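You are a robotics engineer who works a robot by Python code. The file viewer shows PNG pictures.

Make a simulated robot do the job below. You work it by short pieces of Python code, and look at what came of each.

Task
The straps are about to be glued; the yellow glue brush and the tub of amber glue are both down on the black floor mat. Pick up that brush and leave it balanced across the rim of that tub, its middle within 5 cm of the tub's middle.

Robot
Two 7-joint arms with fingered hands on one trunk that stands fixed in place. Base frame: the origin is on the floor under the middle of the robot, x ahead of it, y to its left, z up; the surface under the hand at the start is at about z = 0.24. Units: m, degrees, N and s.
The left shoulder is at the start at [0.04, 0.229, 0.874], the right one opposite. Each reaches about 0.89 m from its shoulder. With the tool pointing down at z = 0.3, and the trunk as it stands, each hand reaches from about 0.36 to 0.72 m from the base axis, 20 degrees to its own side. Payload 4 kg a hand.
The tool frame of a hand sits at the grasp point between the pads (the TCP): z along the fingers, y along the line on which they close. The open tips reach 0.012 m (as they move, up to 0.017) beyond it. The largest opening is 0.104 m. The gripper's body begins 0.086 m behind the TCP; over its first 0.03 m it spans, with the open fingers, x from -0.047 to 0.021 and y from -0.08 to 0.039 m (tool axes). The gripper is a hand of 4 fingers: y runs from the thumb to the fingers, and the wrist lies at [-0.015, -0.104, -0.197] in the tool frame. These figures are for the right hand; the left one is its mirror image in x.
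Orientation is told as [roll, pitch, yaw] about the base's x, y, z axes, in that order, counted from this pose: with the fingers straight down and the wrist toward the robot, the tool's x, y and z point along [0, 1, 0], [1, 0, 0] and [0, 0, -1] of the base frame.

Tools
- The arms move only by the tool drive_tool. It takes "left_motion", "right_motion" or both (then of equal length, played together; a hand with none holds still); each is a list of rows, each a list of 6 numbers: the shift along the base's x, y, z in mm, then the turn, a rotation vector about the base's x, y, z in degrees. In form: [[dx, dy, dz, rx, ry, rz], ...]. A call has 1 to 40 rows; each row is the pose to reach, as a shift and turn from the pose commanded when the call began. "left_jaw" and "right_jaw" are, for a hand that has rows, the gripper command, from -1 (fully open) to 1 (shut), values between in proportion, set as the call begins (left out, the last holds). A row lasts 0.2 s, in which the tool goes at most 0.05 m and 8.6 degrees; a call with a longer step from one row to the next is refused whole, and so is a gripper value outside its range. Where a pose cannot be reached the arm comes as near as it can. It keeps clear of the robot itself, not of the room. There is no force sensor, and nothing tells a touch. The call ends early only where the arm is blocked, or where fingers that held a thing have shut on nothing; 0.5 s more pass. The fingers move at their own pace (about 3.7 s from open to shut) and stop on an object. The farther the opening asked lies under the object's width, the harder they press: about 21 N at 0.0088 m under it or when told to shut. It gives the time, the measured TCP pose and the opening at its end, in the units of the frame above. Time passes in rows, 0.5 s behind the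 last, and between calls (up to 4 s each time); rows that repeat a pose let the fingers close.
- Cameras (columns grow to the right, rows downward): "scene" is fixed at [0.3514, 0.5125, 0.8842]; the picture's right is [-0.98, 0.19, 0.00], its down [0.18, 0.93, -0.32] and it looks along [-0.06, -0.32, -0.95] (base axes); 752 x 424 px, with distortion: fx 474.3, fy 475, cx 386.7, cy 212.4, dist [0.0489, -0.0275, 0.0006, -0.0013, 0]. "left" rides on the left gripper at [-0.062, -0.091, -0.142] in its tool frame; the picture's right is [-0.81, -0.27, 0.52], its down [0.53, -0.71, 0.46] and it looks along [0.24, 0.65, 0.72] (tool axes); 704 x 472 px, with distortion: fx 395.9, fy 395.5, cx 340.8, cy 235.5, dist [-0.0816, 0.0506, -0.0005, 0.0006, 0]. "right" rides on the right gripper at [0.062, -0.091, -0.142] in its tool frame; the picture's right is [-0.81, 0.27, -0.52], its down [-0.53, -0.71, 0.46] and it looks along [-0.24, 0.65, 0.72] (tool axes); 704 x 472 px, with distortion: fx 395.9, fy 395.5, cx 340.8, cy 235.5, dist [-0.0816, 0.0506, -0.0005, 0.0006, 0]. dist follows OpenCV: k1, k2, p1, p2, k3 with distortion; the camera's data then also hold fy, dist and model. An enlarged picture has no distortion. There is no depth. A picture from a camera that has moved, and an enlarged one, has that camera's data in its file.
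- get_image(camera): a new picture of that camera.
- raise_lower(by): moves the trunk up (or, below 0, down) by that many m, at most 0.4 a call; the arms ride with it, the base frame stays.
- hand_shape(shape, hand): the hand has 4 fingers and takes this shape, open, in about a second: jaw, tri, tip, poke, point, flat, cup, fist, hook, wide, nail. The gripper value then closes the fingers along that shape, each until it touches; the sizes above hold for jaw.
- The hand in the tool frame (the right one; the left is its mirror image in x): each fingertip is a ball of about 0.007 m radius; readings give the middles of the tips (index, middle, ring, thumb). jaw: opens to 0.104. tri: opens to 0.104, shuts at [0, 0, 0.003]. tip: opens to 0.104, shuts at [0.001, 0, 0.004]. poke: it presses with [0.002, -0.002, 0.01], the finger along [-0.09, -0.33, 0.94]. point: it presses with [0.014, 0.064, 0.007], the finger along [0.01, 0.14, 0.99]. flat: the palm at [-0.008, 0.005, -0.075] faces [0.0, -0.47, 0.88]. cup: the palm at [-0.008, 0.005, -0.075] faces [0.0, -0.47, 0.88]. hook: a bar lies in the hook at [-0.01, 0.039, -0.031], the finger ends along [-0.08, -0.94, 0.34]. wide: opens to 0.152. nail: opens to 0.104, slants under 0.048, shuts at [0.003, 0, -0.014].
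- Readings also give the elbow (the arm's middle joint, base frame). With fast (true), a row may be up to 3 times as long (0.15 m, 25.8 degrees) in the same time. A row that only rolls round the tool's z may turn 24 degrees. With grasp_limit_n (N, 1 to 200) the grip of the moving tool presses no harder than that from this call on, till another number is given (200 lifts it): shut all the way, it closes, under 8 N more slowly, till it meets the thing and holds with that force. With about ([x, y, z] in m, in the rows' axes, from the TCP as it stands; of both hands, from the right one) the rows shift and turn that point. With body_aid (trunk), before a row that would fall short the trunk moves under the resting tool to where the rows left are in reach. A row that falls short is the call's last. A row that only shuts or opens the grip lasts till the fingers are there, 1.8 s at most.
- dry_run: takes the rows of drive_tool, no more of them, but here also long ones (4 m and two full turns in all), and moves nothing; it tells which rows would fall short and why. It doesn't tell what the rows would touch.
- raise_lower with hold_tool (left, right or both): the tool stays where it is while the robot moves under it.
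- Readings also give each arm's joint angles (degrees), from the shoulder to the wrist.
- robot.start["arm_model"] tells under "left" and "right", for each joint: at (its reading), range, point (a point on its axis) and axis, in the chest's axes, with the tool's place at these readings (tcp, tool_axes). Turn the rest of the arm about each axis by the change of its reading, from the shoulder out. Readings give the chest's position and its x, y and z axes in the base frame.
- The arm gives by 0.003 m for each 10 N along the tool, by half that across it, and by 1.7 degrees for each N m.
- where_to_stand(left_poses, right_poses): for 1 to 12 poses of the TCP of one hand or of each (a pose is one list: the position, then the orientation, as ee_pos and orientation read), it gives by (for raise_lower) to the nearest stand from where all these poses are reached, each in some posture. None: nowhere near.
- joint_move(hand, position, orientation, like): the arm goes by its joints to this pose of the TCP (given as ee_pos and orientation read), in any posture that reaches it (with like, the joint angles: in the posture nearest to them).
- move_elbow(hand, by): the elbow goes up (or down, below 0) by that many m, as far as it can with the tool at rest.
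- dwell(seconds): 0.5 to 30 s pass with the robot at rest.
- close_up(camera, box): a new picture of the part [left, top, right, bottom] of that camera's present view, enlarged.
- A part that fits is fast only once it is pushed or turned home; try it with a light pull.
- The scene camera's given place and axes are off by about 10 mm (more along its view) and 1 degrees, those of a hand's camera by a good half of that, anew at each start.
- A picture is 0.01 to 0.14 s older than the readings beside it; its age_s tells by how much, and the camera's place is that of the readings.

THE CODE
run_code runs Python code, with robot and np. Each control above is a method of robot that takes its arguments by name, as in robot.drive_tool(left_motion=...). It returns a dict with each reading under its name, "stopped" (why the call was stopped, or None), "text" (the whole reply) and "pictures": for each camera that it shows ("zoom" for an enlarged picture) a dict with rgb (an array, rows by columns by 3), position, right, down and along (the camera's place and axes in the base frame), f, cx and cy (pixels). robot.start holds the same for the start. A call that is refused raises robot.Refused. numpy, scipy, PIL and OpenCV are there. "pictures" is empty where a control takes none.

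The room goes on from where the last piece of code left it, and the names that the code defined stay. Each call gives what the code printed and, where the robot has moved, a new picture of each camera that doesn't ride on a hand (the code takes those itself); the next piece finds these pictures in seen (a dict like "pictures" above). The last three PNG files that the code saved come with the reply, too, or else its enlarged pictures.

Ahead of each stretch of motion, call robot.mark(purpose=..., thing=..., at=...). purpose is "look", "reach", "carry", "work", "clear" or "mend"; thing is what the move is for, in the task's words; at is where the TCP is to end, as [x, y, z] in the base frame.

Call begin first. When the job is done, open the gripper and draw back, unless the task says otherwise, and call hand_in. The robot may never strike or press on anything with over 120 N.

Request:
begin()

```text
The code runs in /workdir/runs/start0.
time: 0.0
left_ee_pos: [0.3099, 0.3273, 0.2509]
left_orientation: [0.1, 0.1, 0.0]
left_width: 0.1036
left_shape: jaw
left_fingertips: [[-0.0063, 0.0575, 0.0031], [0.0112, 0.0598, 0.0033], [0.0282, 0.0601, 0.0001], [-0.0006, -0.0594, 0.0022]]
left_joint angles: [-28.7, 19.8, 1.5, 100.3, 17.1, -33.8, 3.6]
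left_elbow: [-0.0853, 0.3474, 0.574]
right_ee_pos: [0.452, 0.0228, 0.2789]
right_orientation: [0.2, 0.1, 0.0]
right_width: 0.1037
right_shape: jaw
right_fingertips: [[0.006, 0.0577, 0.0032], [-0.0109, 0.0589, 0.0042], [-0.0286, 0.0587, -0.0002], [-0.0001, -0.0594, 0.0017]]
right_joint angles: [17.7, 6.1, -60.0, 78.2, -16.1, -63.9, 66.2]
right_elbow: [0.1591, -0.2399, 0.5502]
trunk travel left (down, up): [-0.08, 0.427]
chest position: [0.0105, -0.0073, 0.8749]
chest axes: [[0.9999, 0.0005, -0.0131], [-0.0004, 1.0, 0.0071], [0.0131, -0.0071, 0.9999]]
at 0 s; pictures: scene
```

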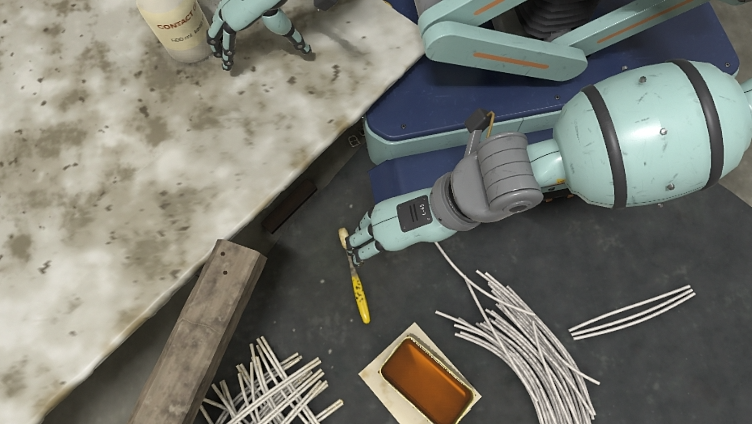

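```python
from PIL import Image
import cv2
print({k:v for k,v in robot.start.items() if k not in('pictures',)})
p=robot.start['pictures']['scene']
print({k:v for k,v in p.items() if k!='rgb'})
r=robot.get_image(camera='left'); L0=r['pictures']['left']; Image.fromarray(L0['rgb']).save('l0.png')
print({k:v for k,v in L0.items() if k!='rgb'})
r=robot.close_up(camera='scene',box=[290,200,510,424]); Z0=r['pictures']['zoom']; Image.fromarray(Z0['rgb']).save('z0.png')
print({k:v for k,v in Z0.items() if k!='rgb'})
r=robot.get_image(camera='right'); R0=r['pictures']['right']; Image.fromarray(R0['rgb']).save('r0.png')
```

```text
{'stopped': None, 'text': 'time: 0.0\nleft_ee_pos: [0.3099, 0.3273, 0.2509]\nleft_orientation: [0.1, 0.1, 0.0]\nleft_width: 0.1036\nleft_shape: jaw\nleft_fingertips: [[-0.0063, 0.0575, 0.0031], [0.0112, 0.0598, 0.0033], [0.0282, 0.0601, 0.0001], [-0.0006, -0.0594, 0.0022]]\nleft_joint angles: [-28.7, 19.8, 1.5, 100.3, 17.1, -33.8, 3.6]\nleft_elbow: [-0.0853, 0.3474, 0.574]\nright_ee_pos: [0.452, 0.0228, 0.2789]\nright_orientation: [0.2, 0.1, 0.0]\nright_width: 0.1037\nright_shape: jaw\nright_fingertips: [[0.006, 0.0577, 0.0032], [-0.0109, 0.0589, 0.0042], [-0.0286, 0.0587, -0.0002], [-0.0001, -0.0594, 0.0017]]\nright_joint angles: [17.7, 6.1, -60.0, 78.2, -16.1, -63.9, 66.2]\nright_elbow: [0.1591, -0.2399, 0.5502]\ntrunk travel left (down, up): [-0.08, 0.427]\nchest position: [0.0105, -0.0073, 0.8749]\nchest axes: [[0.9999, 0.0005, -0.0131], [-0.0004, 1.0, 0.0071], [0.0131, -0.0071, 0.9999]]', 'time': 0.0, 'left_ee_pos': [0.3099, 0.3273, 0.2509], 'left_orientation': [0.1, 0.1, 0.0], 'left_width': 0.1036, 'left_shape': 'jaw', 'left_fingertips': [[-0.0063, 0.0575, 0.0031], [0.0112, 0.0598, 0.0033], [0.0282, 0.0601, 0.0001], [-0.0006, -0.0594, 0.0022]], 'left_joint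 angles': [-28.7, 19.8, 1.5, 100.3, 17.1, -33.8, 3.6], 'left_elbow': [-0.0853, 0.3474, 0.574], 'right_ee_pos': [0.452, 0.0228, 0.2789], 'right_orientation': [0.2, 0.1, 0.0], 'right_width': 0.1037, 'right_shape': 'jaw', 'right_fingertips': [[0.006, 0.0577, 0.0032], [-0.0109, 0.0589, 0.0042], [-0.0286, 0.0587, -0.0002], [-0.0001, -0.0594, 0.0017]], 'right_joint angles': [17.7, 6.1, -60.0, 78.2, -16.1, -63.9, 66.2], 'right_elbow': [0.1591, -0.2399, 0.5502], 'trunk travel left (down, up)': [-0.08, 0.427], 'chest position': [0.0105, -0.0073, 0.8749], 'chest axes': [[0.9999, 0.0005, -0.0131], [-0.0004, 1.0, 0.0071], [0.0131, -0.0071, 0.9999]], 'arm_model': {'left': {'at': [-28.75, 19.79, 1.47, 100.29, 17.06, -33.77, 3.62], 'range': [[-66.0, 170.0], [-23.0, 147.0], [-147.0, 147.0], [2.0, 144.0], [-164.0, 164.0], [-115.0, 115.0], [-172.0, 172.0]], 'point': [[0.0286, 0.1641, -0.0019], [0.0286, 0.2351, -0.0024], [-0.017, 0.2695, -0.0885], [-0.0966, 0.3504, -0.3035], [-0.0089, 0.3565, -0.3618], [0.1952, 0.3481, -0.4274], [0.2294, 0.3476, -0.4704]], 'axis': [[-0.0001, -1.0, 0.0071], [0.883, -0.0034, -0.4694], [0.4417, -0.3327, 0.8332], [-0.1364, -0.9428, -0.3042], [-0.9514, 0.039, 0.3055], [-0.0493, -0.9984, -0.0261], [-0.6218, 0.0103, 0.7831]], 'slides': [False, False, False, False, False, False, False], 'tcp': [0.3046, 0.3306, -0.6217], 'tool_axes': [[-0.0001, 0.9999, -0.0132], [0.9997, 0.0004, 0.0253], [0.0253, -0.0132, -0.9996]]}, 'right': {'at': [17.67, 6.15, -59.95, 78.2, -16.05, -63.86, 66.19], 'range': [[-66.0, 170.0], [-23.0, 147.0], [-147.0, 147.0], [2.0, 144.0], [-164.0, 164.0], [-115.0, 115.0], [-172.0, 172.0]], 'point': [[0.0286, -0.1517, 0.0003], [0.0286, -0.2227, 0.0008], [0.061, -0.2344, -0.0966], [0.1521, -0.2357, -0.3219], [0.2147, -0.1617, -0.3635], [0.3344, 0.0141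, -0.3914], [0.3686, 0.0135, -0.4345]], 'axis': [[-0.0001, -1.0, 0.0071], [-0.9488, -0.0022, -0.316], [0.3141, -0.1139, -0.9425], [0.8043, -0.4956, 0.3279], [0.558, 0.8196, -0.1301], [0.7164, -0.3967, 0.5739], [0.6217, -0.0101, -0.7832]], 'slides': [False, False, False, False, False, False, False], 'tcp': [0.4438, 0.0266, -0.5861], 'tool_axes': [[0.0003, 0.9999, -0.0126], [0.9997, 0.0, 0.0252], [0.0252, -0.0126, -0.9996]]}}}
{'position': array([0.3514, 0.5125, 0.8842]), 'right': array([-0.9809,  0.1945,  0.    ]), 'down': array([ 0.184 ,  0.9283, -0.3231]), 'along': array([-0.0628, -0.317 , -0.9464]), 'f': 474.3, 'cx': 386.7, 'cy': 212.4, 'fy': 475.0, 'dist': array([ 0.0489, -0.0275,  0.0006, -0.0013,  0.    ]), 'model': 'radial', 'age_s': 0.095}
{'position': array([0.221 , 0.2657, 0.3921]), 'right': array([-0.2744, -0.8104, -0.5177]), 'down': array([-0.7157,  0.5317, -0.4529]), 'along': array([ 0.6423,  0.2463, -0.7258]), 'f': 395.9, 'cx': 340.8, 'cy': 235.5, 'fy': 395.5, 'dist': array([-0.0816,  0.0506, -0.0005,  0.0006,  0.    ]), 'model': 'radial', 'age_s': 0.027}
{'position': array([0.3514, 0.5125, 0.8842]), 'right': array([-0.9809,  0.1945,  0.    ]), 'down': array([ 0.184 ,  0.9283, -0.3231]), 'along': array([-0.0628, -0.317 , -0.9464]), 'f': 899.6, 'cx': 350.6, 'cy': 23.4, 'age_s': 0.095}
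at 0 s; pictures: l0.png, z0.png, r0.png
```

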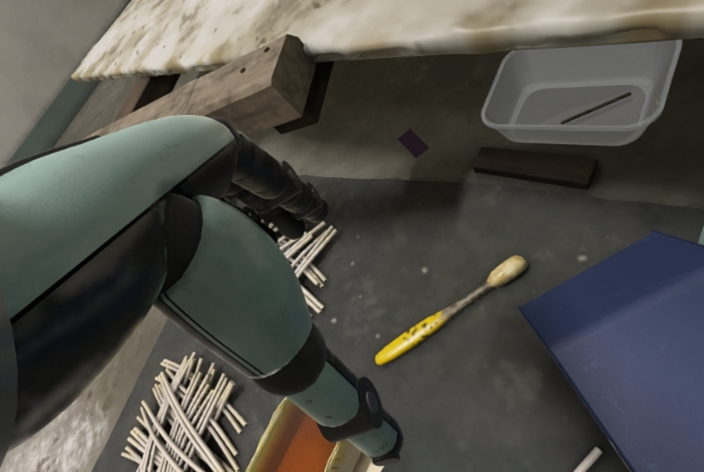

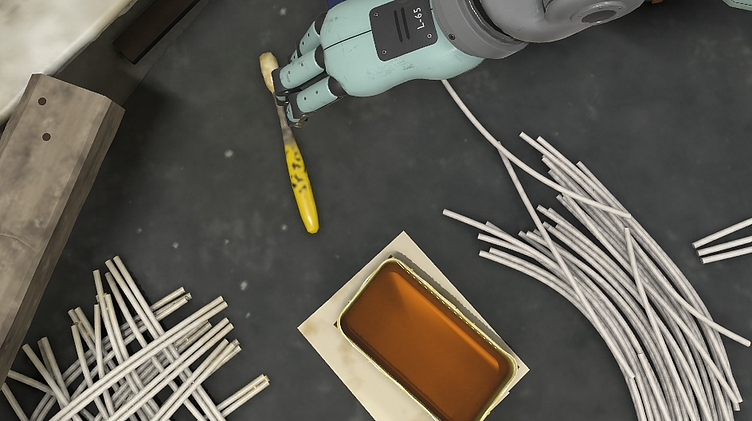

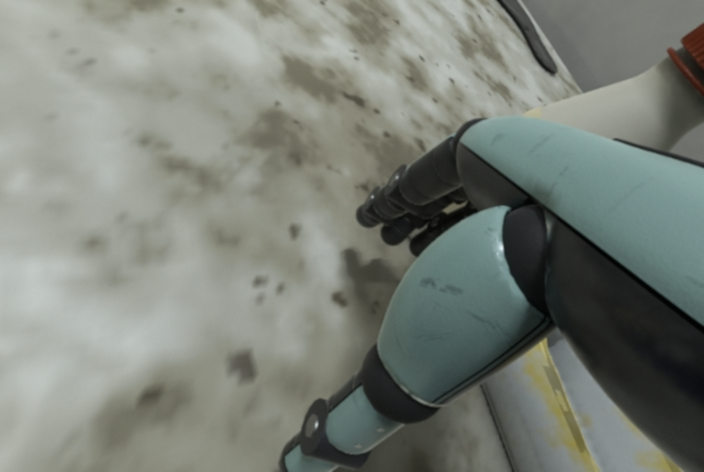

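```python
def ray(p,u,v):
    if 'dist' in p and p.get('dist') is not None:
        K=np.array([[p['f'],0,p['cx']],[0,p.get('fy',p['f']),p['cy']],[0,0,1]])
        x,y=cv2.undistortPoints(np.array([[[u,v]]],float),K,np.array(p['dist'],float))[0,0]
    else:
        x=(u-p['cx'])/p['f']; y=(v-p['cy'])/p.get('fy',p['f'])
    d=np.array(p['right'])*x+np.array(p['down'])*y+np.array(p['along'])
    return np.array(p['position'],float),d/np.linalg.norm(d)
def onz(p,u,v,z):
    o,d=ray(p,u,v); return o+d*(z-o[2])/d[2]
def tri(*obs):
    A=np.zeros((3,3));b=np.zeros(3);rs=[]
    for p,u,v in obs:
        o,d=ray(p,u,v);M=np.eye(3)-np.outer(d,d);A+=M;b+=M@o;rs.append((o,M))
    X=np.linalg.solve(A,b)
    return X,[float(np.linalg.norm(M@(X-o))) for o,M in rs]
def proj(p,X):
    d=np.array(X,float)-np.array(p['position'])
    x=d@p['right'];y=d@p['down'];z=d@p['along'];x/=z;y/=z
    if p.get('dist') is not None:
        k1,k2,p1,p2,k3=p['dist'];r2=x*x+y*y;s=1+k1*r2+k2*r2*r2+k3*r2**3
        x,y=x*s+2*p1*x*y+p2*(r2+2*x*x),y*s+p1*(r2+2*y*y)+2*p2*x*y
    return np.array([p['cx']+p['f']*x,p['cy']+p.get('fy',p['f'])*y])
np.set_printoptions(precision=4,suppress=True)
def zoom(cam,box,name):
    r=robot.close_up(camera=cam,box=box); Z=r['pictures']['zoom']; Image.fromarray(Z['rgb']).save(name); return Z
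Zb=zoom('scene',[280,220,440,330],'zb.png')
Zt=zoom('scene',[335,314,505,424],'zt.png')
Zl=zoom('left',[355,240,555,380],'zl.png')
for Z in (Zb,Zt,Zl): print(Z['rgb'].shape,Z['f'],Z['cx'],Z['cy'])
```

```text
(421, 752, 3) 1823.0 477.9 -29.2
(421, 752, 3) 1840.7 247.2 -392.0
(474, 704, 3) 1300.9 -32.5 -14.7
at 0 s; pictures: zb.png, zt.png, zl.png
```

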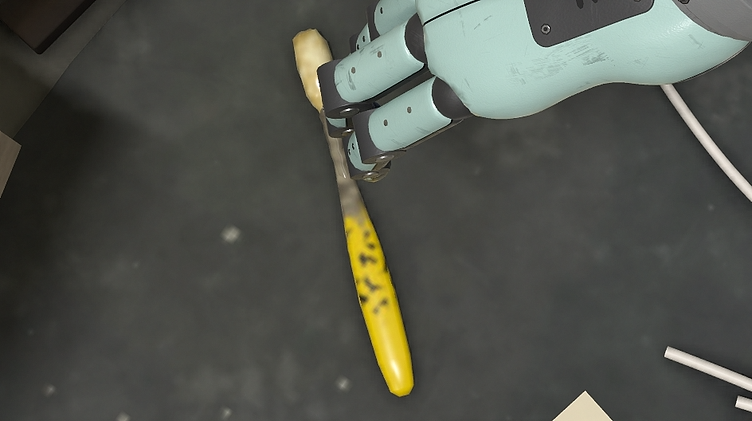

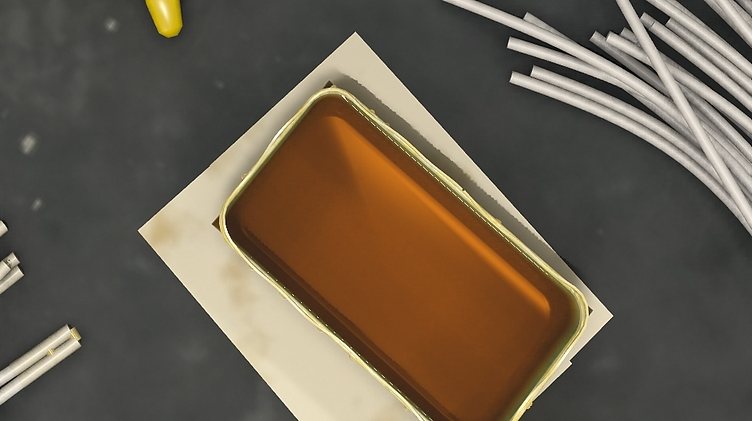

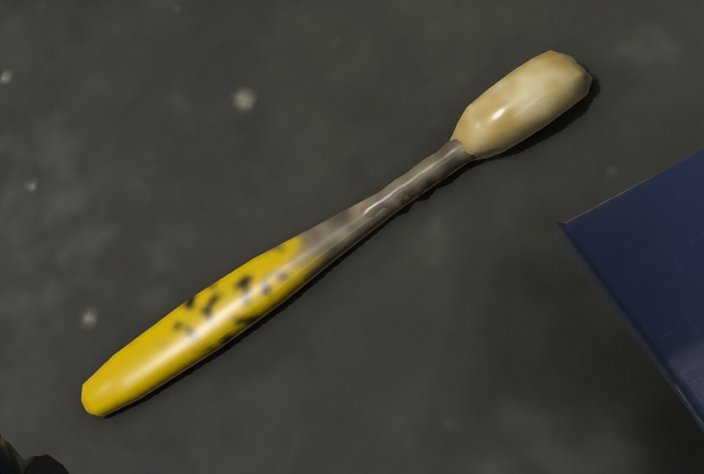

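```python
print('handle end',tri((Zb,403,395),(Zl,86,404)))
print('head end',tri((Zb,305,31),(Zl,578,64)))
print('yellow edge',tri((Zb,356,216),(Zl,305,256)))
print('spot',tri((Zb,231,235),(Zl,244,99)))
print('spot2',tri((Zb,343,384),(Zl,89,318)))
print('spot3',tri((Zb,226,413),(Zl,30,186)))
for z in (0,0.005,0.012):
    print(z,onz(Zb,403,395,z),onz(Zl,86,404,z),onz(Zb,305,31,z),onz(Zl,578,64,z),onz(Zb,231,235,z),onz(Zl,244,99,z))
for z in (0.04,0.06,0.08):
    print(z,[onz(Zt,u,v,z) for u,v in [(328,80),(210,225),(598,300),(480,460)]])
print([onz(Zt,u,v,0.005) for u,v in [(356,32),(138,231),(613,317),(330,82),(211,224),(592,311)]])
Zl2=zoom('left',[230,365,390,472],'zl2.png')
Zs=zoom('scene',[180,80,520,300],'zs.png')
```

```text
handle end (array([0.3752, 0.4138, 0.0099]), [0.0084246057991124, 0.00842460579911236])
head end (array([0.3867, 0.235 , 0.0331]), [0.006784390142615476, 0.006784390142615571])
yellow edge (array([0.3801, 0.3279, 0.0207]), [0.007188632458189778, 0.0071886324581899065])
spot (array([0.4404, 0.3234, 0.015 ]), [0.007527341078999097, 0.007527341078999154])
spot2 (array([0.4015, 0.403 , 0.0087]), [0.008098309973728809, 0.008098309973728799])
spot3 (array([0.4567, 0.4056, 0.0101]), [0.007591815299043259, 0.007591815299043248])
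0 [0.369  0.4182 0.    ] [0.3861 0.4123 0.    ] [0.3849 0.2309 0.    ] [0.4061 0.2256 0.    ] [0.4375 0.3266 0.    ] [0.4545 0.3197 0.    ]
0.005 [0.3689 0.4187 0.005 ] [0.384  0.4105 0.005 ] [0.3848 0.2325 0.005 ] [0.4037 0.2261 0.005 ] [0.437  0.3277 0.005 ] [0.4516 0.319  0.005 ]
0.012 [0.3687 0.4195 0.012 ] [0.3811 0.4079 0.012 ] [0.3845 0.2347 0.012 ] [0.4004 0.2268 0.012 ] [0.4363 0.3291 0.012 ] [0.4474 0.318  0.012 ]
0.04 [array([0.3033, 0.4547, 0.04  ]), array([0.3664, 0.5047, 0.04  ]), array([0.2087, 0.5671, 0.04  ]), array([0.2731, 0.6182, 0.04  ])]
0.06 [array([0.3044, 0.4561, 0.06  ]), array([0.366 , 0.5049, 0.06  ]), array([0.212 , 0.5658, 0.06  ]), array([0.2749, 0.6157, 0.06  ])]
0.08 [array([0.3056, 0.4575, 0.08  ]), array([0.3657, 0.5051, 0.08  ]), array([0.2154, 0.5645, 0.08  ]), array([0.2768, 0.6132, 0.08  ])]
[array([0.2839, 0.4335, 0.005 ]), array([0.3994, 0.5006, 0.005 ]), array([0.198 , 0.5775, 0.005 ]), array([0.3006, 0.4534, 0.005 ]), array([0.3665, 0.504 , 0.005 ]), array([0.2065, 0.5733, 0.005 ])]
at 0 s; pictures: zl2.png, zs.png
```

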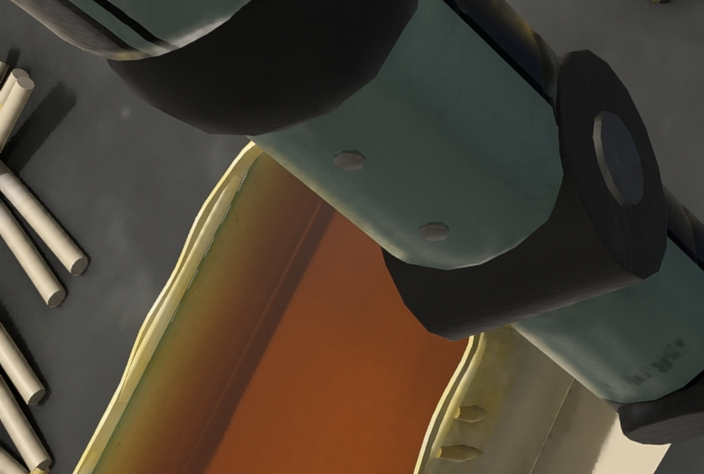

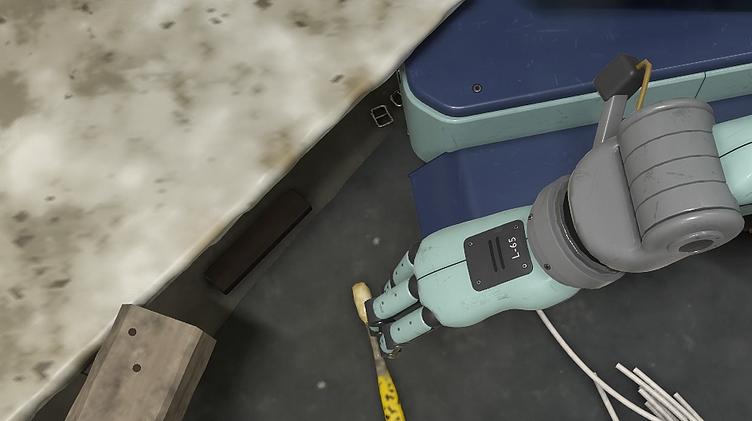

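```python
Zr=zoom('scene',[195,5,325,80],'zr.png')
Zh=zoom('left',[365,295,475,370],'zh.png')
Zhd=zoom('left',[430,245,540,320],'zhd.png')
from scipy.spatial.transform import Rotation as Rot
R0m=np.array([[0,1,0],[1,0,0],[0,0,-1.]]).T
def Rtool(o): return Rot.from_euler('xyz',o,degrees=True).as_matrix()@R0m
s=robot.start
for h,Z in (('right',Zr),('left',Zb)):
    for t in s[h+'_fingertips']:
        X=np.array(s[h+'_ee_pos'])+Rtool(s[h+'_orientation'])@np.array(t)
        print(h,X,proj(Z,X), proj(L0,X) if h=='left' else '')
S0=s['pictures']['scene']
print('table edge',[onz(S0,u,v,0.24) for u,v in [(424,52),(330,145),(235,232),(40,420)]])
print('board',tri((Zs,216,341),(L0,313,62)),tri((Zs,123,304),(L0,287,35)))
print('base corner',tri((Zs,423,240),(L0,519,307)),tri((Zs,409,175),(L0,654,232)))
for yaw in (-52,-35,-20,95,110,128):
    print(yaw,robot.where_to_stand(left_poses=[[0.382,0.345,0.016,0,0,4],[0.29,0.536,0.07,0,0,yaw]])['text'])
```

```text
right [0.5097 0.0288 0.2756] [155.2422 328.347 ] 
right [0.5109 0.0119 0.2746] [146.8213 279.7655] 
right [ 0.5107 -0.0058  0.2789] [136.7928 215.785 ] 
right [0.3926 0.0227 0.2773] [583.5331 234.9563] 
left [0.3674 0.321  0.2477] [332.1503  55.7017] [321.749  216.9569]
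left [0.3697 0.3385 0.2475] [334.1108 102.8539] [295.6215 231.4687]
left [0.37   0.3555 0.2507] [340.6876 146.1765] [268.3173 244.6663]
left [0.2505 0.3267 0.2488] [649.7575   9.7885] [387.6422 449.2706]
table edge [array([0.1964, 0.0406, 0.24  ]), array([0.3715, 0.1751, 0.24  ]), array([0.5236, 0.2837, 0.24  ]), array([0.7766, 0.4771, 0.24  ])]
board (array([0.4893, 0.3077, 0.2484]), [0.024944258985688264, 0.024944258985688295]) (array([0.542 , 0.2942, 0.2622]), [0.0030755793336636277, 0.00307557933366364])
base corner (array([0.3152, 0.2552, 0.1469]), [0.005605940282789849, 0.0056059402827898]) (array([0.319 , 0.1727, 0.124 ]), [0.005086106129498557, 0.005086106129498552])
-52 by: None
-35 by: None
-20 by: None
95 by: None
110 by: None
128 by: None
at 0 s; pictures: scene, zr.png, zh.png, zhd.png
```

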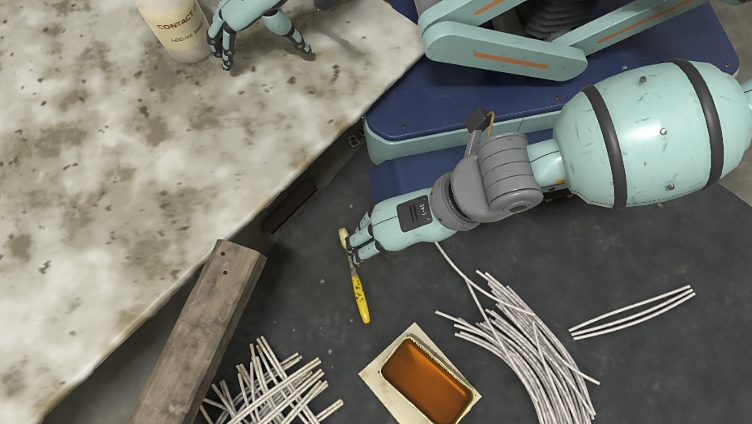

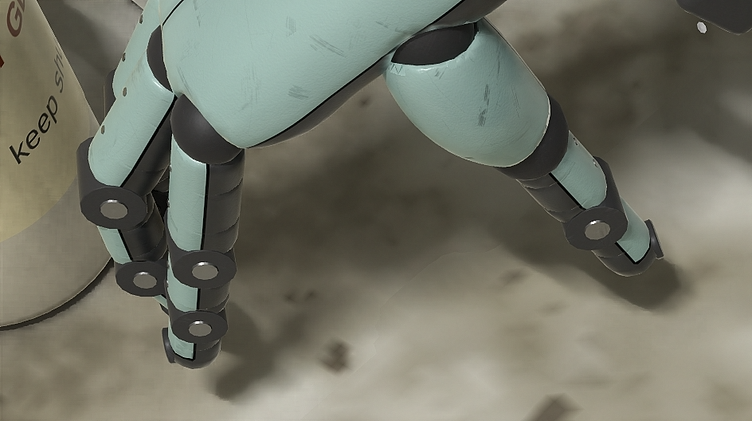

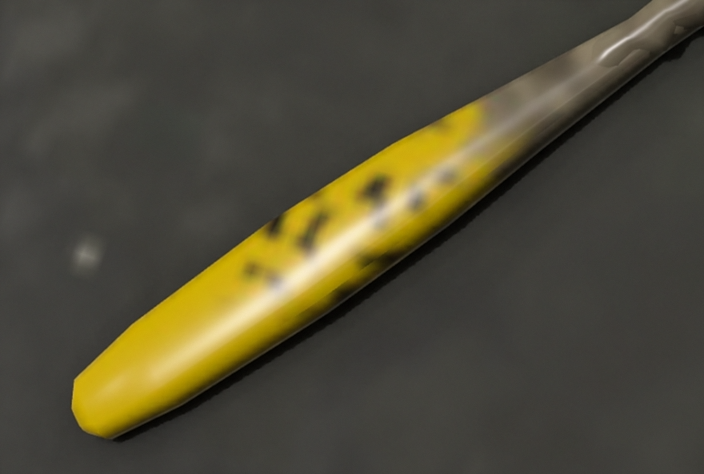

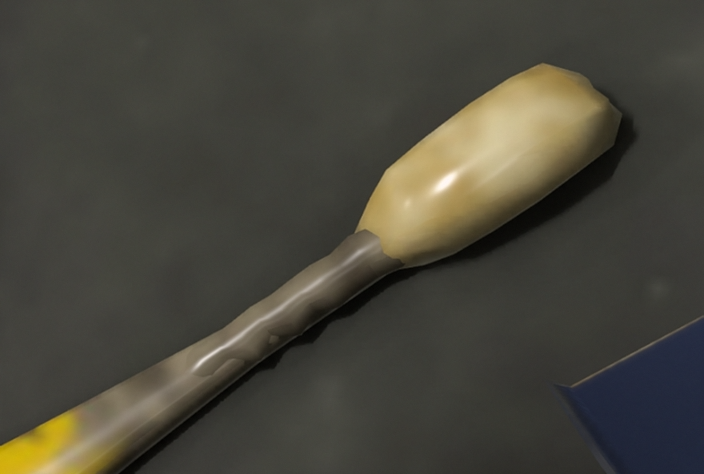

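```python
from scipy.optimize import least_squares
am=s['arm_model']['left']
Cp=np.array(s['chest position']); Ca=np.array(s['chest axes']).T
def fk(q,dz=0,full=False):
    Rm=np.eye(3); t=np.zeros(3); pts=[]
    for i in range(7):
        a=np.array(am['axis'][i]);a/=np.linalg.norm(a);p=np.array(am['point'][i])
        pts.append(Rm@p+t)
        Ri=Rot.from_rotvec(a*np.radians(q[i]-am['at'][i])).as_matrix()
        t=t+Rm@(p-Ri@p); Rm=Rm@Ri
    P=Cp+[0,0,dz]+Ca@(Rm@np.array(am['tcp'])+t); A=Ca@Rm@np.array(am['tool_axes']).T
    if full: return P,A,[Cp+[0,0,dz]+Ca@p for p in pts]
    return P,A
P,A,pts=fk(am['at'],full=True);print(P,A,np.array(pts))
lo=np.array(am['range'])[:,0];hi=np.array(am['range'])[:,1]
def ik(pos,Rm,q0,dz=0):
    def f(q):
        P,A=fk(q,dz)
        return np.r_[(P-pos)*1000,np.degrees(Rot.from_matrix(A@Rm.T).as_rotvec())*3,(q-q0)*0.003]
    r=least_squares(f,np.clip(q0,lo+.1,hi-.1),bounds=(lo,hi))
    return r.x,np.linalg.norm(r.fun[:3]),np.linalg.norm(r.fun[3:6])/3
q0=np.array(am['at'])
for dz in (0,-0.08):
  for o in ([0,0,4],[0,-10,4],[0,-20,4],[0,10,4]):
    print(dz,o,ik(np.array([0.388,0.34,0.016]),Rtool(o),q0,dz))
  for yaw in (-52,-35,-20,0,95,110,128):
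    print(dz,yaw,ik(np.array([0.30,0.53,0.07]),Rtool([0,0,yaw]),q0,dz))
print(robot.where_to_stand(left_poses=[[0.388,0.34,0.016,0,0,4]])['text'])
for yaw in (-52,-35,-20,0,20,50,95,110,128):
    print(yaw,robot.where_to_stand(left_poses=[[0.30,0.53,0.07,0,0,yaw]])['text'])
```

```text
[0.3068 0.3279 0.2516] [[-0.0007  0.9999  0.0122]
 [ 1.      0.0007 -0.0061]
 [-0.0061  0.0122 -0.9999]] [[ 0.039   0.1568  0.8738]
 [ 0.039   0.2278  0.8738]
 [-0.0078  0.2628  0.7885]
 [-0.0902  0.3452  0.5752]
 [-0.0033  0.3518  0.5158]
 [ 0.1999  0.3439  0.4475]
 [ 0.2336  0.3438  0.404 ]]
0 [0, 0, 4] (array([ 15.9128,  10.0241, -14.0453,  10.5584,   2.7814,   8.9955,
        16.5094]), np.float64(48.586656880255205), np.float64(3.4684047583894073))
0 [0, -10, 4] (array([ 13.7941,   7.7976,   8.8961,  10.5554, -17.9386,  17.4441,
        15.1654]), np.float64(52.483585708071566), np.float64(6.083954793197652))
0 [0, -20, 4] (array([11.953 ,  8.6111, -3.2626, 10.5572,  2.587 , 24.8752,  7.1324]), np.float64(59.25243645762973), np.float64(9.798525341045137))
0 [0, 10, 4] (array([ 19.1501,  12.2363, -40.9343,  10.562 ,  24.5699,   1.1801,
        20.7792]), np.float64(48.44073592850517), np.float64(3.355606505873249))
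0 -52 (array([  12.9784,   28.5604,    3.1181,   10.5663,   92.6633,  -43.3432,
       -137.7913]), np.float64(50.12044473503105), np.float64(13.752697512517834))
0 -35 (array([  11.7363,   26.5731,   18.1105,   10.5544,   88.1394,  -39.2794,
       -131.0139]), np.float64(43.765225304430075), np.float64(11.131392961676518))
0 -20 (array([  10.7325,   25.5317,   19.4117,   10.5584,   95.9859,  -33.9186,
       -125.6801]), np.float64(37.483511518441304), np.float64(8.681246008482692))
0 0 (array([  10.6927,   22.5399,   36.2327,   10.558 ,   91.1857,  -27.2594,
       -119.7888]), np.float64(28.57286609207898), np.float64(5.490472398562986))
0 95 (array([ 16.8442,  16.5279,   7.4856,  10.5461, -45.5934, -30.9557,
       122.8775]), np.float64(20.032250766359173), np.float64(2.812937155575789))
0 110 (array([ 18.5923,  15.9439,  14.4192,  10.5511, -42.8969, -37.2573,
       126.1008]), np.float64(26.46066107180142), np.float64(4.791073837096913))
0 128 (array([ 20.7428,  15.3097,  29.0107,  10.5475, -46.382 , -43.2001,
       130.933 ]), np.float64(34.528283192733674), np.float64(7.583525588434241))
-0.08 [0, 0, 4] (array([  4.173 ,  17.2751, -17.3845,  40.14  ,  24.9229,  -5.2438,
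         2.2366]), np.float64(0.000702924058398777), np.float64(0.0002032093496827465))
-0.08 [0, -10, 4] (array([  3.1288,  15.2396, -14.9796,  34.5633,  13.5818,  10.5356,
        10.6211]), np.float64(0.0008485874155769751), np.float64(0.0002162448860153074))
-0.08 [0, -20, 4] (array([ 11.2426,  10.9643, -10.6642,  10.5835,   5.8104,  35.1567,
        12.6803]), np.float64(0.9671487008514643), np.float64(0.22959372966141126))
-0.08 [0, 10, 4] (array([  7.4698,  14.2747,  -8.0412,  39.0858,  26.8498, -19.8301,
        -9.4519]), np.float64(0.0006489111631468493), np.float64(0.00014262650669431937))
-0.08 -52 (array([  15.6102,   32.8926,   14.4404,   10.5513,   79.2873,  -58.9683,
       -133.3571]), np.float64(12.480072128739293), np.float64(4.385840384865618))
-0.08 -35 (array([  13.5817,   32.0028,   19.4384,   10.5703,   84.0464,  -53.9894,
       -125.3659]), np.float64(4.340414271805384), np.float64(1.4621894957118282))
-0.08 -20 (array([   4.7485,   25.3301,   35.242 ,   28.0276,   72.1309,  -50.4175,
       -107.4151]), np.float64(0.0017869326020923718), np.float64(0.0006373024248694312))
-0.08 0 (array([ -4.9089,  21.2699,  28.6777,  44.3718,  74.1014, -35.43  ,
       -80.7779]), np.float64(0.0009600088826837795), np.float64(0.0004460363491643967))
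-0.08 95 (array([  0.3699,  11.8751,  18.401 ,  53.3398, -31.6917, -52.881 ,
        95.4233]), np.float64(0.0004106422607168235), np.float64(0.00024139791119923097))
-0.08 110 (array([  5.2929,  14.0734,  14.1997,  46.9508, -28.2997, -61.6245,
       108.8485]), np.float64(0.00046827745279104204), np.float64(0.00024952313549816355))
-0.08 128 (array([ 13.3029,  17.0851,   9.0846,  34.9623, -21.0083, -68.2148,
       123.6837]), np.float64(0.000712114624065729), np.float64(0.0003164723629264653))
by: None
-52 by: None
-35 by: None
-20 by: None
0 by: None
20 by: None
50 by: None
95 by: None
110 by: None
128 by: None
at 0 s; pictures: scene
```

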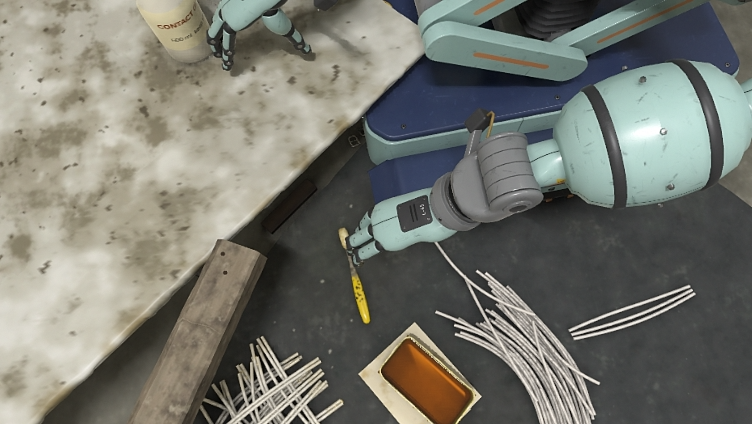

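```python
cur=np.array(s['left_ee_pos'])
def row(pos,yaw): return list((np.array(pos)-cur)*1000)+[0,0,yaw]
print(robot.dry_run(left_motion=[row([0.385,0.34,0.12],4),row([0.388,0.34,0.06],4),row([0.388,0.34,0.04],4),row([0.388,0.34,0.018],4)])['text'])
for yaw in (-50,-30,100,128):
    print(yaw,robot.dry_run(left_motion=[row([0.385,0.34,0.15],4),row([0.3,0.53,0.15],yaw),row([0.3,0.53,0.11],yaw),row([0.3,0.53,0.08],yaw)])['text'])
for z in (0.2,0.12,0.09,0.07,0.05,0.03):
    print(z,robot.where_to_stand(left_poses=[[0.388,0.34,z,0,0,4]])['text'])
```

```text
left hand would fall short: row 2, 3, 4 (row 2: the arm is stretched; short by 0.014 m and 0.0 degrees; no clear posture reaches the last pose from here; with body_aid the robot looks for a place from which the rows are in reach)
left fingertips at the last pose, as now bent (base frame): [[0.447, 0.338, 0.014], [0.447, 0.355, 0.013], [0.447, 0.372, 0.017], [0.33, 0.336, 0.015]]
-50 left hand would fall short: row 2, 3, 4 (row 2: the arm is stretched; short by 0.038 m and 10.0 degrees; no clear posture reaches the last pose from here; with body_aid the robot looks for a place from which the rows are in reach)
left fingertips at the last pose, as now bent (base frame): [[0.334, 0.482, 0.076], [0.347, 0.492, 0.075], [0.361, 0.502, 0.079], [0.263, 0.575, 0.077]]
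-30 left hand would fall short: row 2, 3, 4 (row 2: the arm is stretched; short by 0.004 m and 1.0 degrees; no clear posture reaches the last pose from here; with body_aid the robot looks for a place from which the rows are in reach)
left fingertips at the last pose, as now bent (base frame): [[0.348, 0.496, 0.076], [0.357, 0.51, 0.075], [0.367, 0.524, 0.079], [0.25, 0.56, 0.077]]
100 left hand would fall short: row 4 (row 4: the arm is stretched; short by 0.021 m and 0.0 degrees; the last pose is in reach with the trunk moved by -0.05 m; with body_aid the robot looks for a place from which the rows are in reach)
left fingertips at the last pose, as now bent (base frame): [[0.297, 0.588, 0.076], [0.28, 0.586, 0.075], [0.263, 0.584, 0.079], [0.311, 0.472, 0.077]]
128 left hand would fall short: row 3, 4 (row 3: the arm is stretched; short by 0.022 m and 0.0 degrees; no clear posture reaches the last pose from here; with body_aid the robot looks for a place from which the rows are in reach)
left fingertips at the last pose, as now bent (base frame): [[0.27, 0.579, 0.076], [0.256, 0.57, 0.075], [0.242, 0.56, 0.079], [0.337, 0.484, 0.077]]
0.2 by: 0.0
0.12 by: 0.0
0.09 by: None
0.07 by: None
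0.05 by: None
0.03 by: None
at 0 s; pictures: scene
```

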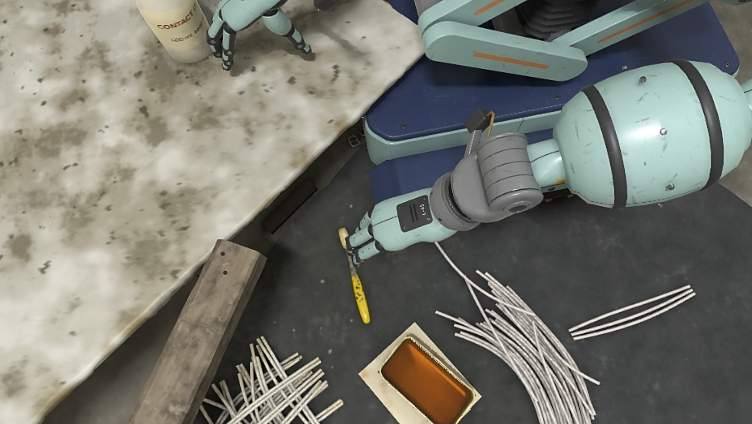

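```python
# keep detailed tiles of this view for later measuring
def tiles(cam='left'):
    out=[]
    for (a,b) in [(0,0),(234,0),(469,0),(234,157),(469,157),(0,314),(234,314),(469,314)]:
        out.append(robot.close_up(camera=cam,box=[a,b,a+235,b+158])['pictures']['zoom'])
    return out
T0=tiles()
robot.mark(purpose='reach',thing='yellow glue brush',at=[0.388,0.34,0.016])
r=robot.raise_lower(by=-0.08,hold_tool='right'); print(r['text']); st1=r
L1=robot.get_image(camera='left')['pictures']['left']; Image.fromarray(L1['rgb']).save('l1.png')
T1=tiles()
```

```text
time: 1.1
left_ee_pos: [0.3109, 0.3266, 0.2302]
left_orientation: [0.1, 0.1, 0.1]
left_width: 0.1036
left_shape: jaw
left_fingertips: [[-0.0063, 0.0575, 0.0031], [0.0112, 0.0598, 0.0033], [0.0282, 0.0601, 0.0001], [-0.0006, -0.0594, 0.0022]]
left_joint angles: [-28.7, 19.7, 1.4, 100.4, 16.8, -33.9, 3.8]
left_elbow: [-0.0912, 0.3472, 0.5525]
right_ee_pos: [0.4514, 0.0221, 0.279]
right_orientation: [0.3, 0.1, 0.0]
right_width: 0.1037
right_shape: jaw
right_fingertips: [[0.006, 0.0577, 0.0032], [-0.0109, 0.0589, 0.0042], [-0.0286, 0.0587, -0.0002], [-0.0001, -0.0594, 0.0017]]
right_joint angles: [17.8, 7.1, -59.4, 82.9, -14.8, -67.5, 64.4]
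right_elbow: [0.1614, -0.2459, 0.5272]
right hand out of reach, approached as far as the arm can: row 1
trunk travel left (down, up): [-0.058, 0.449]
chest position: [0.0104, -0.0062, 0.8541]
chest axes: [[0.9999, 0.0005, -0.0131], [-0.0004, 1.0, 0.0071], [0.0131, -0.0071, 0.9999]]
at 1 s; pictures: scene, l1.png
```

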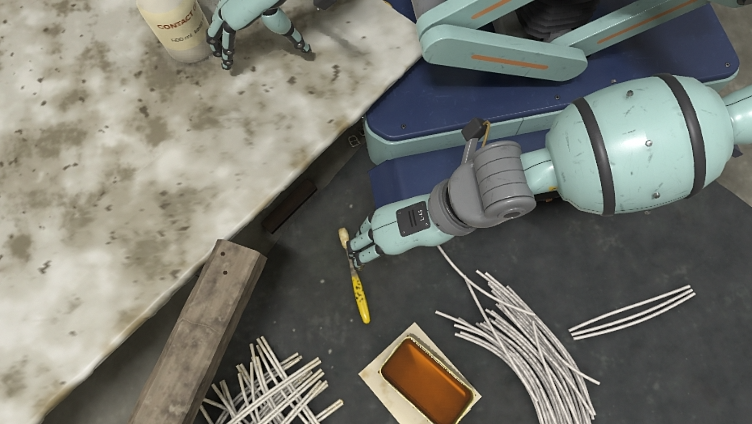

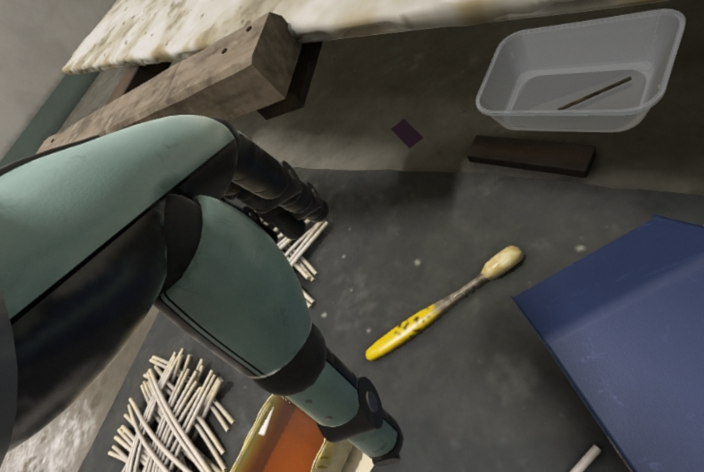

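```python
for m in ([0,0,60,0,0,0],[0,-30,60,0,0,0],[0,-80,70,0,0,0],[0,0,60,0,0,15],[0,0,30,0,0,0]):
    print(m,robot.dry_run(right_motion=[list(np.array(m)*k/4) for k in (1,2,3,4)])['text'])
R1=robot.get_image(camera='right')['pictures']['right']; Image.fromarray(R1['rgb']).save('r1.png')
Zq=zoom('scene',[120,0,620,200],'zq.png')
```

```text
[0, 0, 60, 0, 0, 0] every row is in reach
right fingertips at the last pose, as now bent (base frame): [[0.509, 0.029, 0.335], [0.51, 0.012, 0.334], [0.51, -0.005, 0.338], [0.392, 0.023, 0.336]]
[0, -30, 60, 0, 0, 0] every row is in reach
right fingertips at the last pose, as now bent (base frame): [[0.509, -0.001, 0.335], [0.51, -0.018, 0.334], [0.51, -0.035, 0.338], [0.392, -0.007, 0.336]]
[0, -80, 70, 0, 0, 0] every row is in reach
right fingertips at the last pose, as now bent (base frame): [[0.509, -0.051, 0.345], [0.51, -0.068, 0.344], [0.51, -0.085, 0.348], [0.392, -0.057, 0.346]]
[0, 0, 60, 0, 0, 15] every row is in reach
right fingertips at the last pose, as now bent (base frame): [[0.505, 0.044, 0.335], [0.51, 0.027, 0.334], [0.515, 0.011, 0.338], [0.394, 0.008, 0.336]]
[0, 0, 30, 0, 0, 0] every row is in reach
right fingertips at the last pose, as now bent (base frame): [[0.509, 0.029, 0.305], [0.51, 0.012, 0.304], [0.51, -0.005, 0.308], [0.392, 0.023, 0.306]]
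at 1 s; pictures: scene, r1.png, zq.png
```

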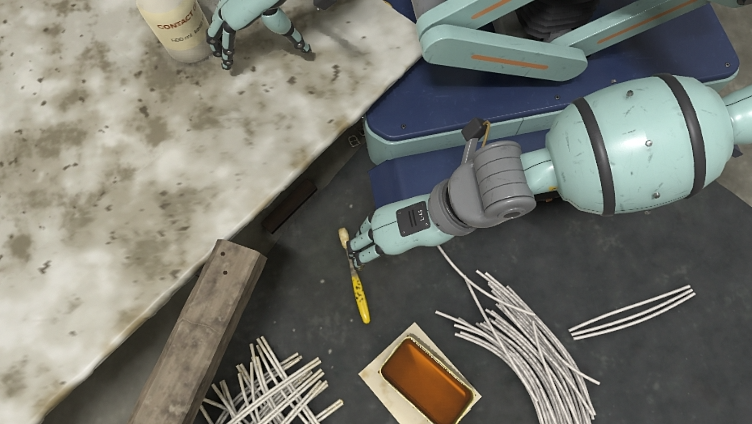

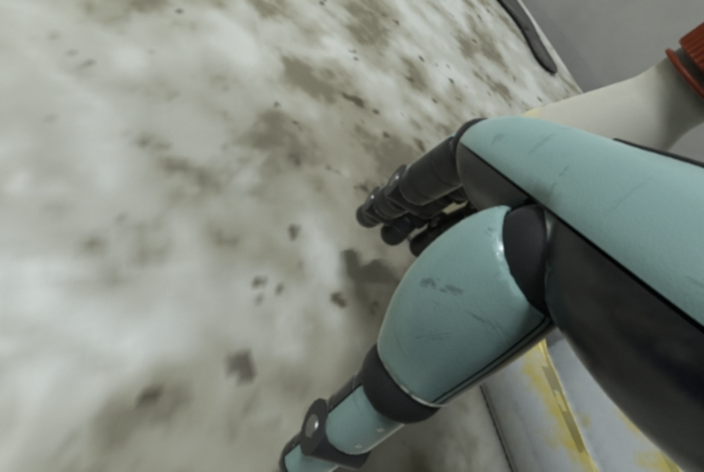

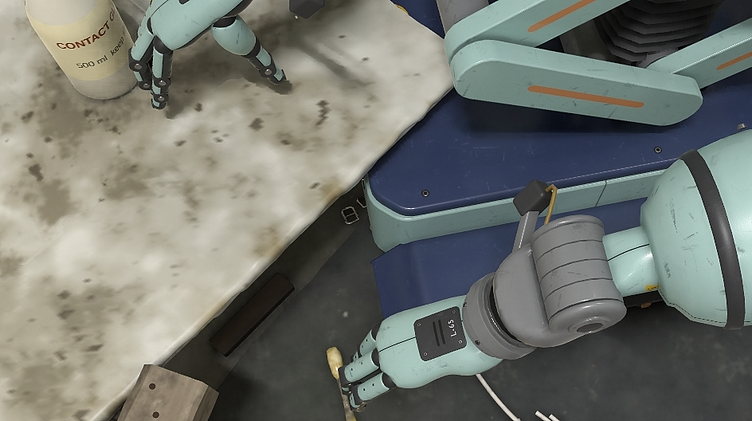

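```python
S1=seen['scene']
a=S0['rgb'][0:130,360:752];b=S1['rgb'][0:130,360:752]
im=np.vstack([a,b]);Image.fromarray(im).resize((im.shape[1]*3,im.shape[0]*3),Image.LANCZOS).save('cmp.png')
Zk=zoom('scene',[365,0,505,85],'zk.png')
```

```text
at 1 s; pictures: cmp.png, zk.png
```

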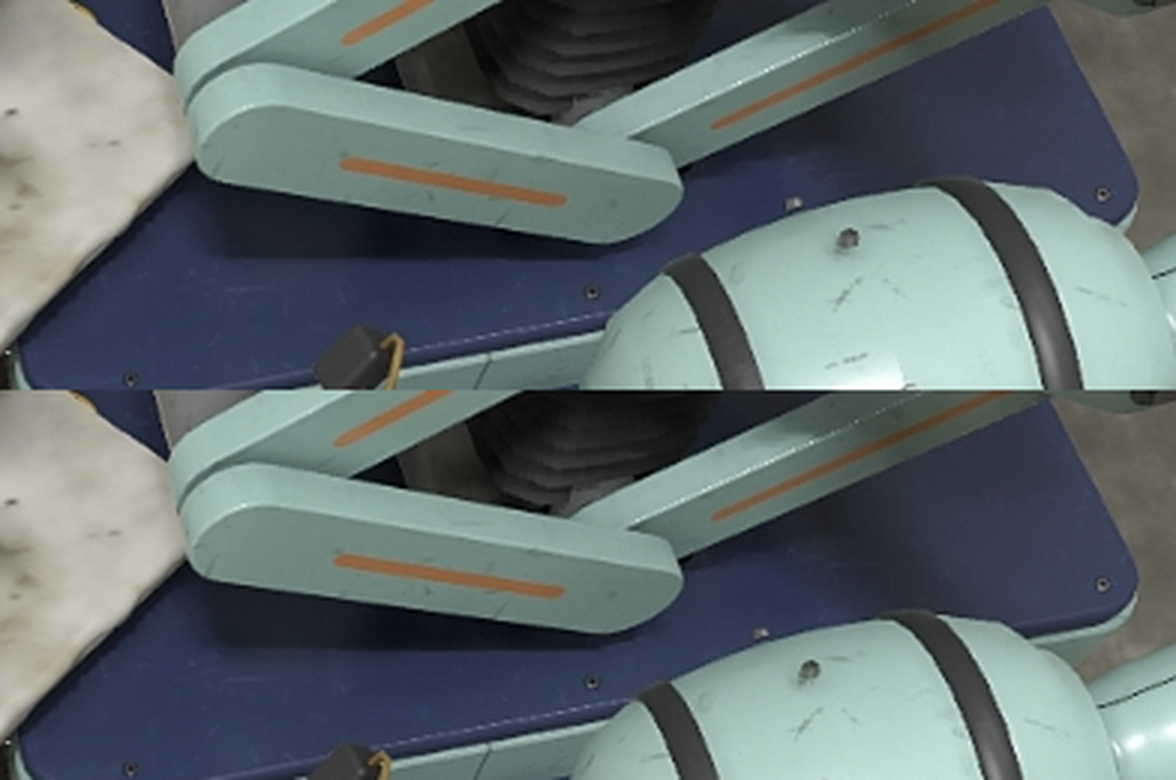

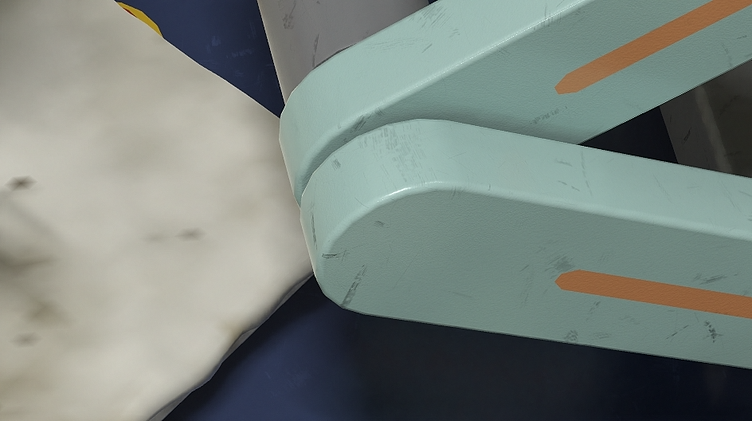

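```python
def ease(n): 
    t=np.arange(1,n+1)/n; return t*t*(3-2*t)
def snap(name):
    p=robot.get_image(camera='left')['pictures']['left']; Image.fromarray(p['rgb']).save(name); return p
def brief(r):
    print({k:r[k] for k in ('time','stopped','left_ee_pos','left_orientation','left_width','left_fingertips','left_joint angles','right_ee_pos','trunk travel left (down, up)') if k in r})
    for l in r['text'].split('\n'):
        if not l.startswith(('left_','right_','time','chest','trunk travel')): print('  >>',l)
robot.mark(purpose='reach',thing='yellow glue brush',at=[0.388,0.345,0.018])
r=robot.hand_shape(shape='tri',hand='left'); brief(r)
e=ease(6)
r=robot.drive_tool(left_motion=[list(np.array([66,16,-45,0,0,4])*k) for k in e],right_motion=[list(np.array([-12,0,62,0,0,0])*k) for k in e],left_jaw=0.1); brief(r); st2=r
L2=snap('l2.png'); T2=tiles()
if r['stopped'] is None and r['right_ee_pos'][2]>0.333:
    r=robot.raise_lower(by=r['trunk travel left (down, up)'][0]); brief(r); st3=r
    L3=snap('l3.png'); T3=tiles()
```

```text
{'time': 2.0, 'stopped': None, 'left_ee_pos': [0.3109, 0.3267, 0.2301], 'left_orientation': [0.1, 0.1, 0.0], 'left_width': 0.102, 'left_fingertips': [[-0.0089, 0.0581, 0.0042], [0.009, 0.0594, 0.0042], [0.0254, -0.0084, -0.0524], [-0.0006, -0.0594, 0.0022]], 'left_joint angles': [-28.7, 19.7, 1.4, 100.4, 16.8, -33.9, 3.7], 'right_ee_pos': [0.4512, 0.0223, 0.2788], 'trunk travel left (down, up)': [-0.058, 0.449]}
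{'time': 5.3, 'stopped': None, 'left_ee_pos': [0.3771, 0.3432, 0.184], 'left_orientation': [0.1, 0.1, 3.7], 'left_width': 0.0465, 'left_fingertips': [[-0.0085, 0.0296, 0.005], [0.009, 0.031, 0.0042], [0.025, -0.0068, -0.0541], [-0.0002, -0.0302, 0.0025]], 'left_joint angles': [-14.7, 17.9, -0.6, 82.2, 16.8, -30.0, 3.2], 'right_ee_pos': [0.4374, 0.0239, 0.3402], 'trunk travel left (down, up)': [-0.058, 0.449]}
  >> left joints allow a turn about the tool's z of: [30.0, -20.0]
  >> right joints allow a turn about the tool's z of: [0.0, -70.0]
{'time': 6.3, 'stopped': None, 'left_ee_pos': [0.3763, 0.3441, 0.1584], 'left_orientation': [0.1, 0.1, 3.7], 'left_width': 0.0465, 'left_fingertips': [[-0.0085, 0.0296, 0.005], [0.009, 0.031, 0.0042], [0.025, -0.0068, -0.0541], [-0.0002, -0.0302, 0.0025]], 'left_joint angles': [-14.8, 17.7, -0.4, 82.4, 16.8, -30.2, 2.9], 'right_ee_pos': [0.4391, 0.0233, 0.3157], 'trunk travel left (down, up)': [-0.032, 0.475]}
  >> right hand out of reach, approached as far as the arm can: row 1 (row 1: the arm would meet the robot's body; short by 0.032 m and 0.0 degrees)
at 6 s; pictures: scene, l2.png, l3.png
```

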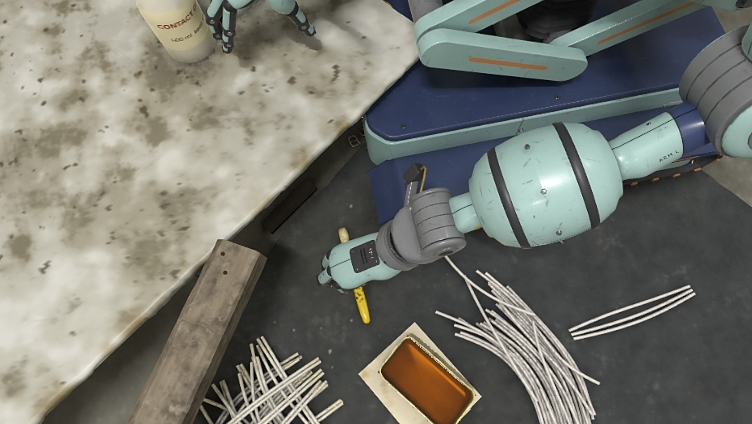

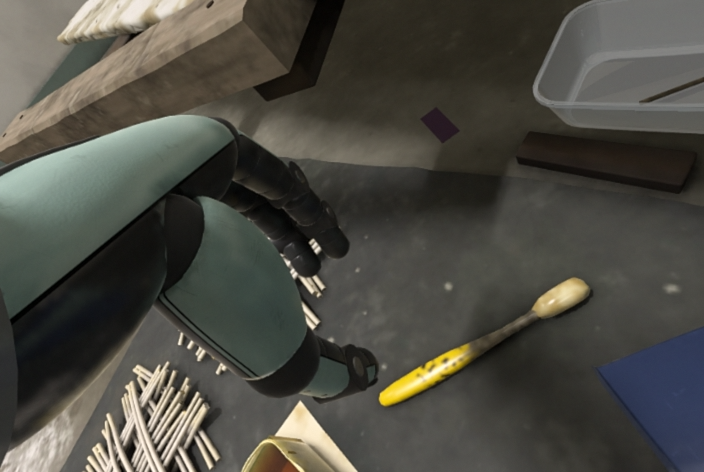

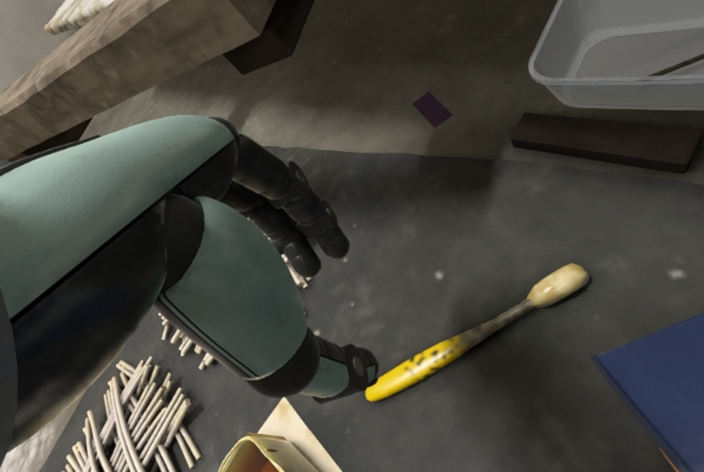

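```python
amr=s['arm_model']['right']
def fkr(q,dz=0):
    Rm=np.eye(3); t=np.zeros(3); pts=[]
    for i in range(7):
        a=np.array(amr['axis'][i]);a/=np.linalg.norm(a);p=np.array(amr['point'][i])
        pts.append(Rm@p+t)
        Ri=Rot.from_rotvec(a*np.radians(q[i]-amr['at'][i])).as_matrix()
        t=t+Rm@(p-Ri@p); Rm=Rm@Ri
    return np.array([Cp+[0,0,dz]+Ca@p for p in pts])
def segd(a,b,c,d):
    t=np.linspace(0,1,60)[:,None];A=a+(b-a)*t;B=c+(d-c)*t
    return np.min(np.linalg.norm(A[:,None]-B[None],axis=2))
def knee(dz): return np.array([0.185-dz*0.25,-0.13,0.36+dz*0.5]),np.array([0.185-dz*0.25,0.13,0.36+dz*0.5])
for st,dz in ((s,0),(st1,-0.022),(st2,-0.022),(st3,-0.048)):
    p=fkr(st['right_joint angles'],dz); print(st['right_joint angles'],st['right_elbow'],p[3],p[4],p[5],segd(p[4],p[5],*knee(dz)))
p=fkr(st3['right_joint angles'],-0.08); ax=p[5]-p[1];ax/=np.linalg.norm(ax)
for a in (0,10,20,30,40,-10,-20,-30):
    Q=Rot.from_rotvec(ax*np.radians(a)); pp=Q.apply(p-p[1])+p[1]
    print(a,pp[3],pp[3][2]-p[3][2],segd(pp[4],pp[5],*knee(-0.08)))
o,d=ray(S0,440,42); print([o+d*(y-o[1])/d[1] for y in (0.1,0.13,0.16)])
```

```text
[17.7, 6.1, -60.0, 78.2, -16.1, -63.9, 66.2] [0.1591, -0.2399, 0.5502] [ 0.1586 -0.2403  0.5494] [ 0.2206 -0.1659  0.5076] [0.3396 0.0103 0.4795] 0.15327329962815517
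[17.8, 7.1, -59.4, 82.9, -14.8, -67.5, 64.4] [0.1614, -0.2459, 0.5272] [ 0.1594 -0.2465  0.5279] [ 0.2222 -0.1694  0.4929] [0.3402 0.0092 0.4793] 0.15051822701029463
[39.3, 15.7, -85.9, 95.9, 2.8, -80.5, 85.4] [0.259, -0.2948, 0.5939] [ 0.2561 -0.2939  0.5901] [ 0.2916 -0.1998  0.5584] [0.3264 0.0111 0.5399] 0.2324011363380012
[39.6, 15.9, -86.1, 96.2, 3.1, -80.7, 85.6] [0.2582, -0.295, 0.564] [ 0.2572 -0.295   0.5654] [ 0.2926 -0.2008  0.5337] [0.3266 0.0101 0.5152] 0.21937780096957957
0 [ 0.2572 -0.295   0.5334] 0.0 0.20151040638219225
10 [ 0.2268 -0.2895  0.5094] -0.0239537277362053 0.18250679850231075
20 [ 0.1953 -0.2783  0.489 ] -0.04436713521953328 0.16290429392885802
30 [ 0.1638 -0.2616  0.4728] -0.06061997139328573 0.14501196580207715
40 [ 0.1333 -0.2401  0.4612] -0.07221840205465502 0.1318640005992483
-10 [ 0.2858 -0.2946  0.5602] 0.026766226092989065 0.2035419064649233
-20 [ 0.3116 -0.2883  0.5889] 0.05553167230729028 0.20354190646492323
-30 [ 0.3338 -0.2763  0.6188] 0.08542231511570042 0.2035419064649233
[array([0.1945, 0.1   , 0.337 ]), array([0.2059, 0.13  , 0.3768]), array([0.2173, 0.16  , 0.4166])]
at 6 s; pictures: none, as the robot has not moved
```

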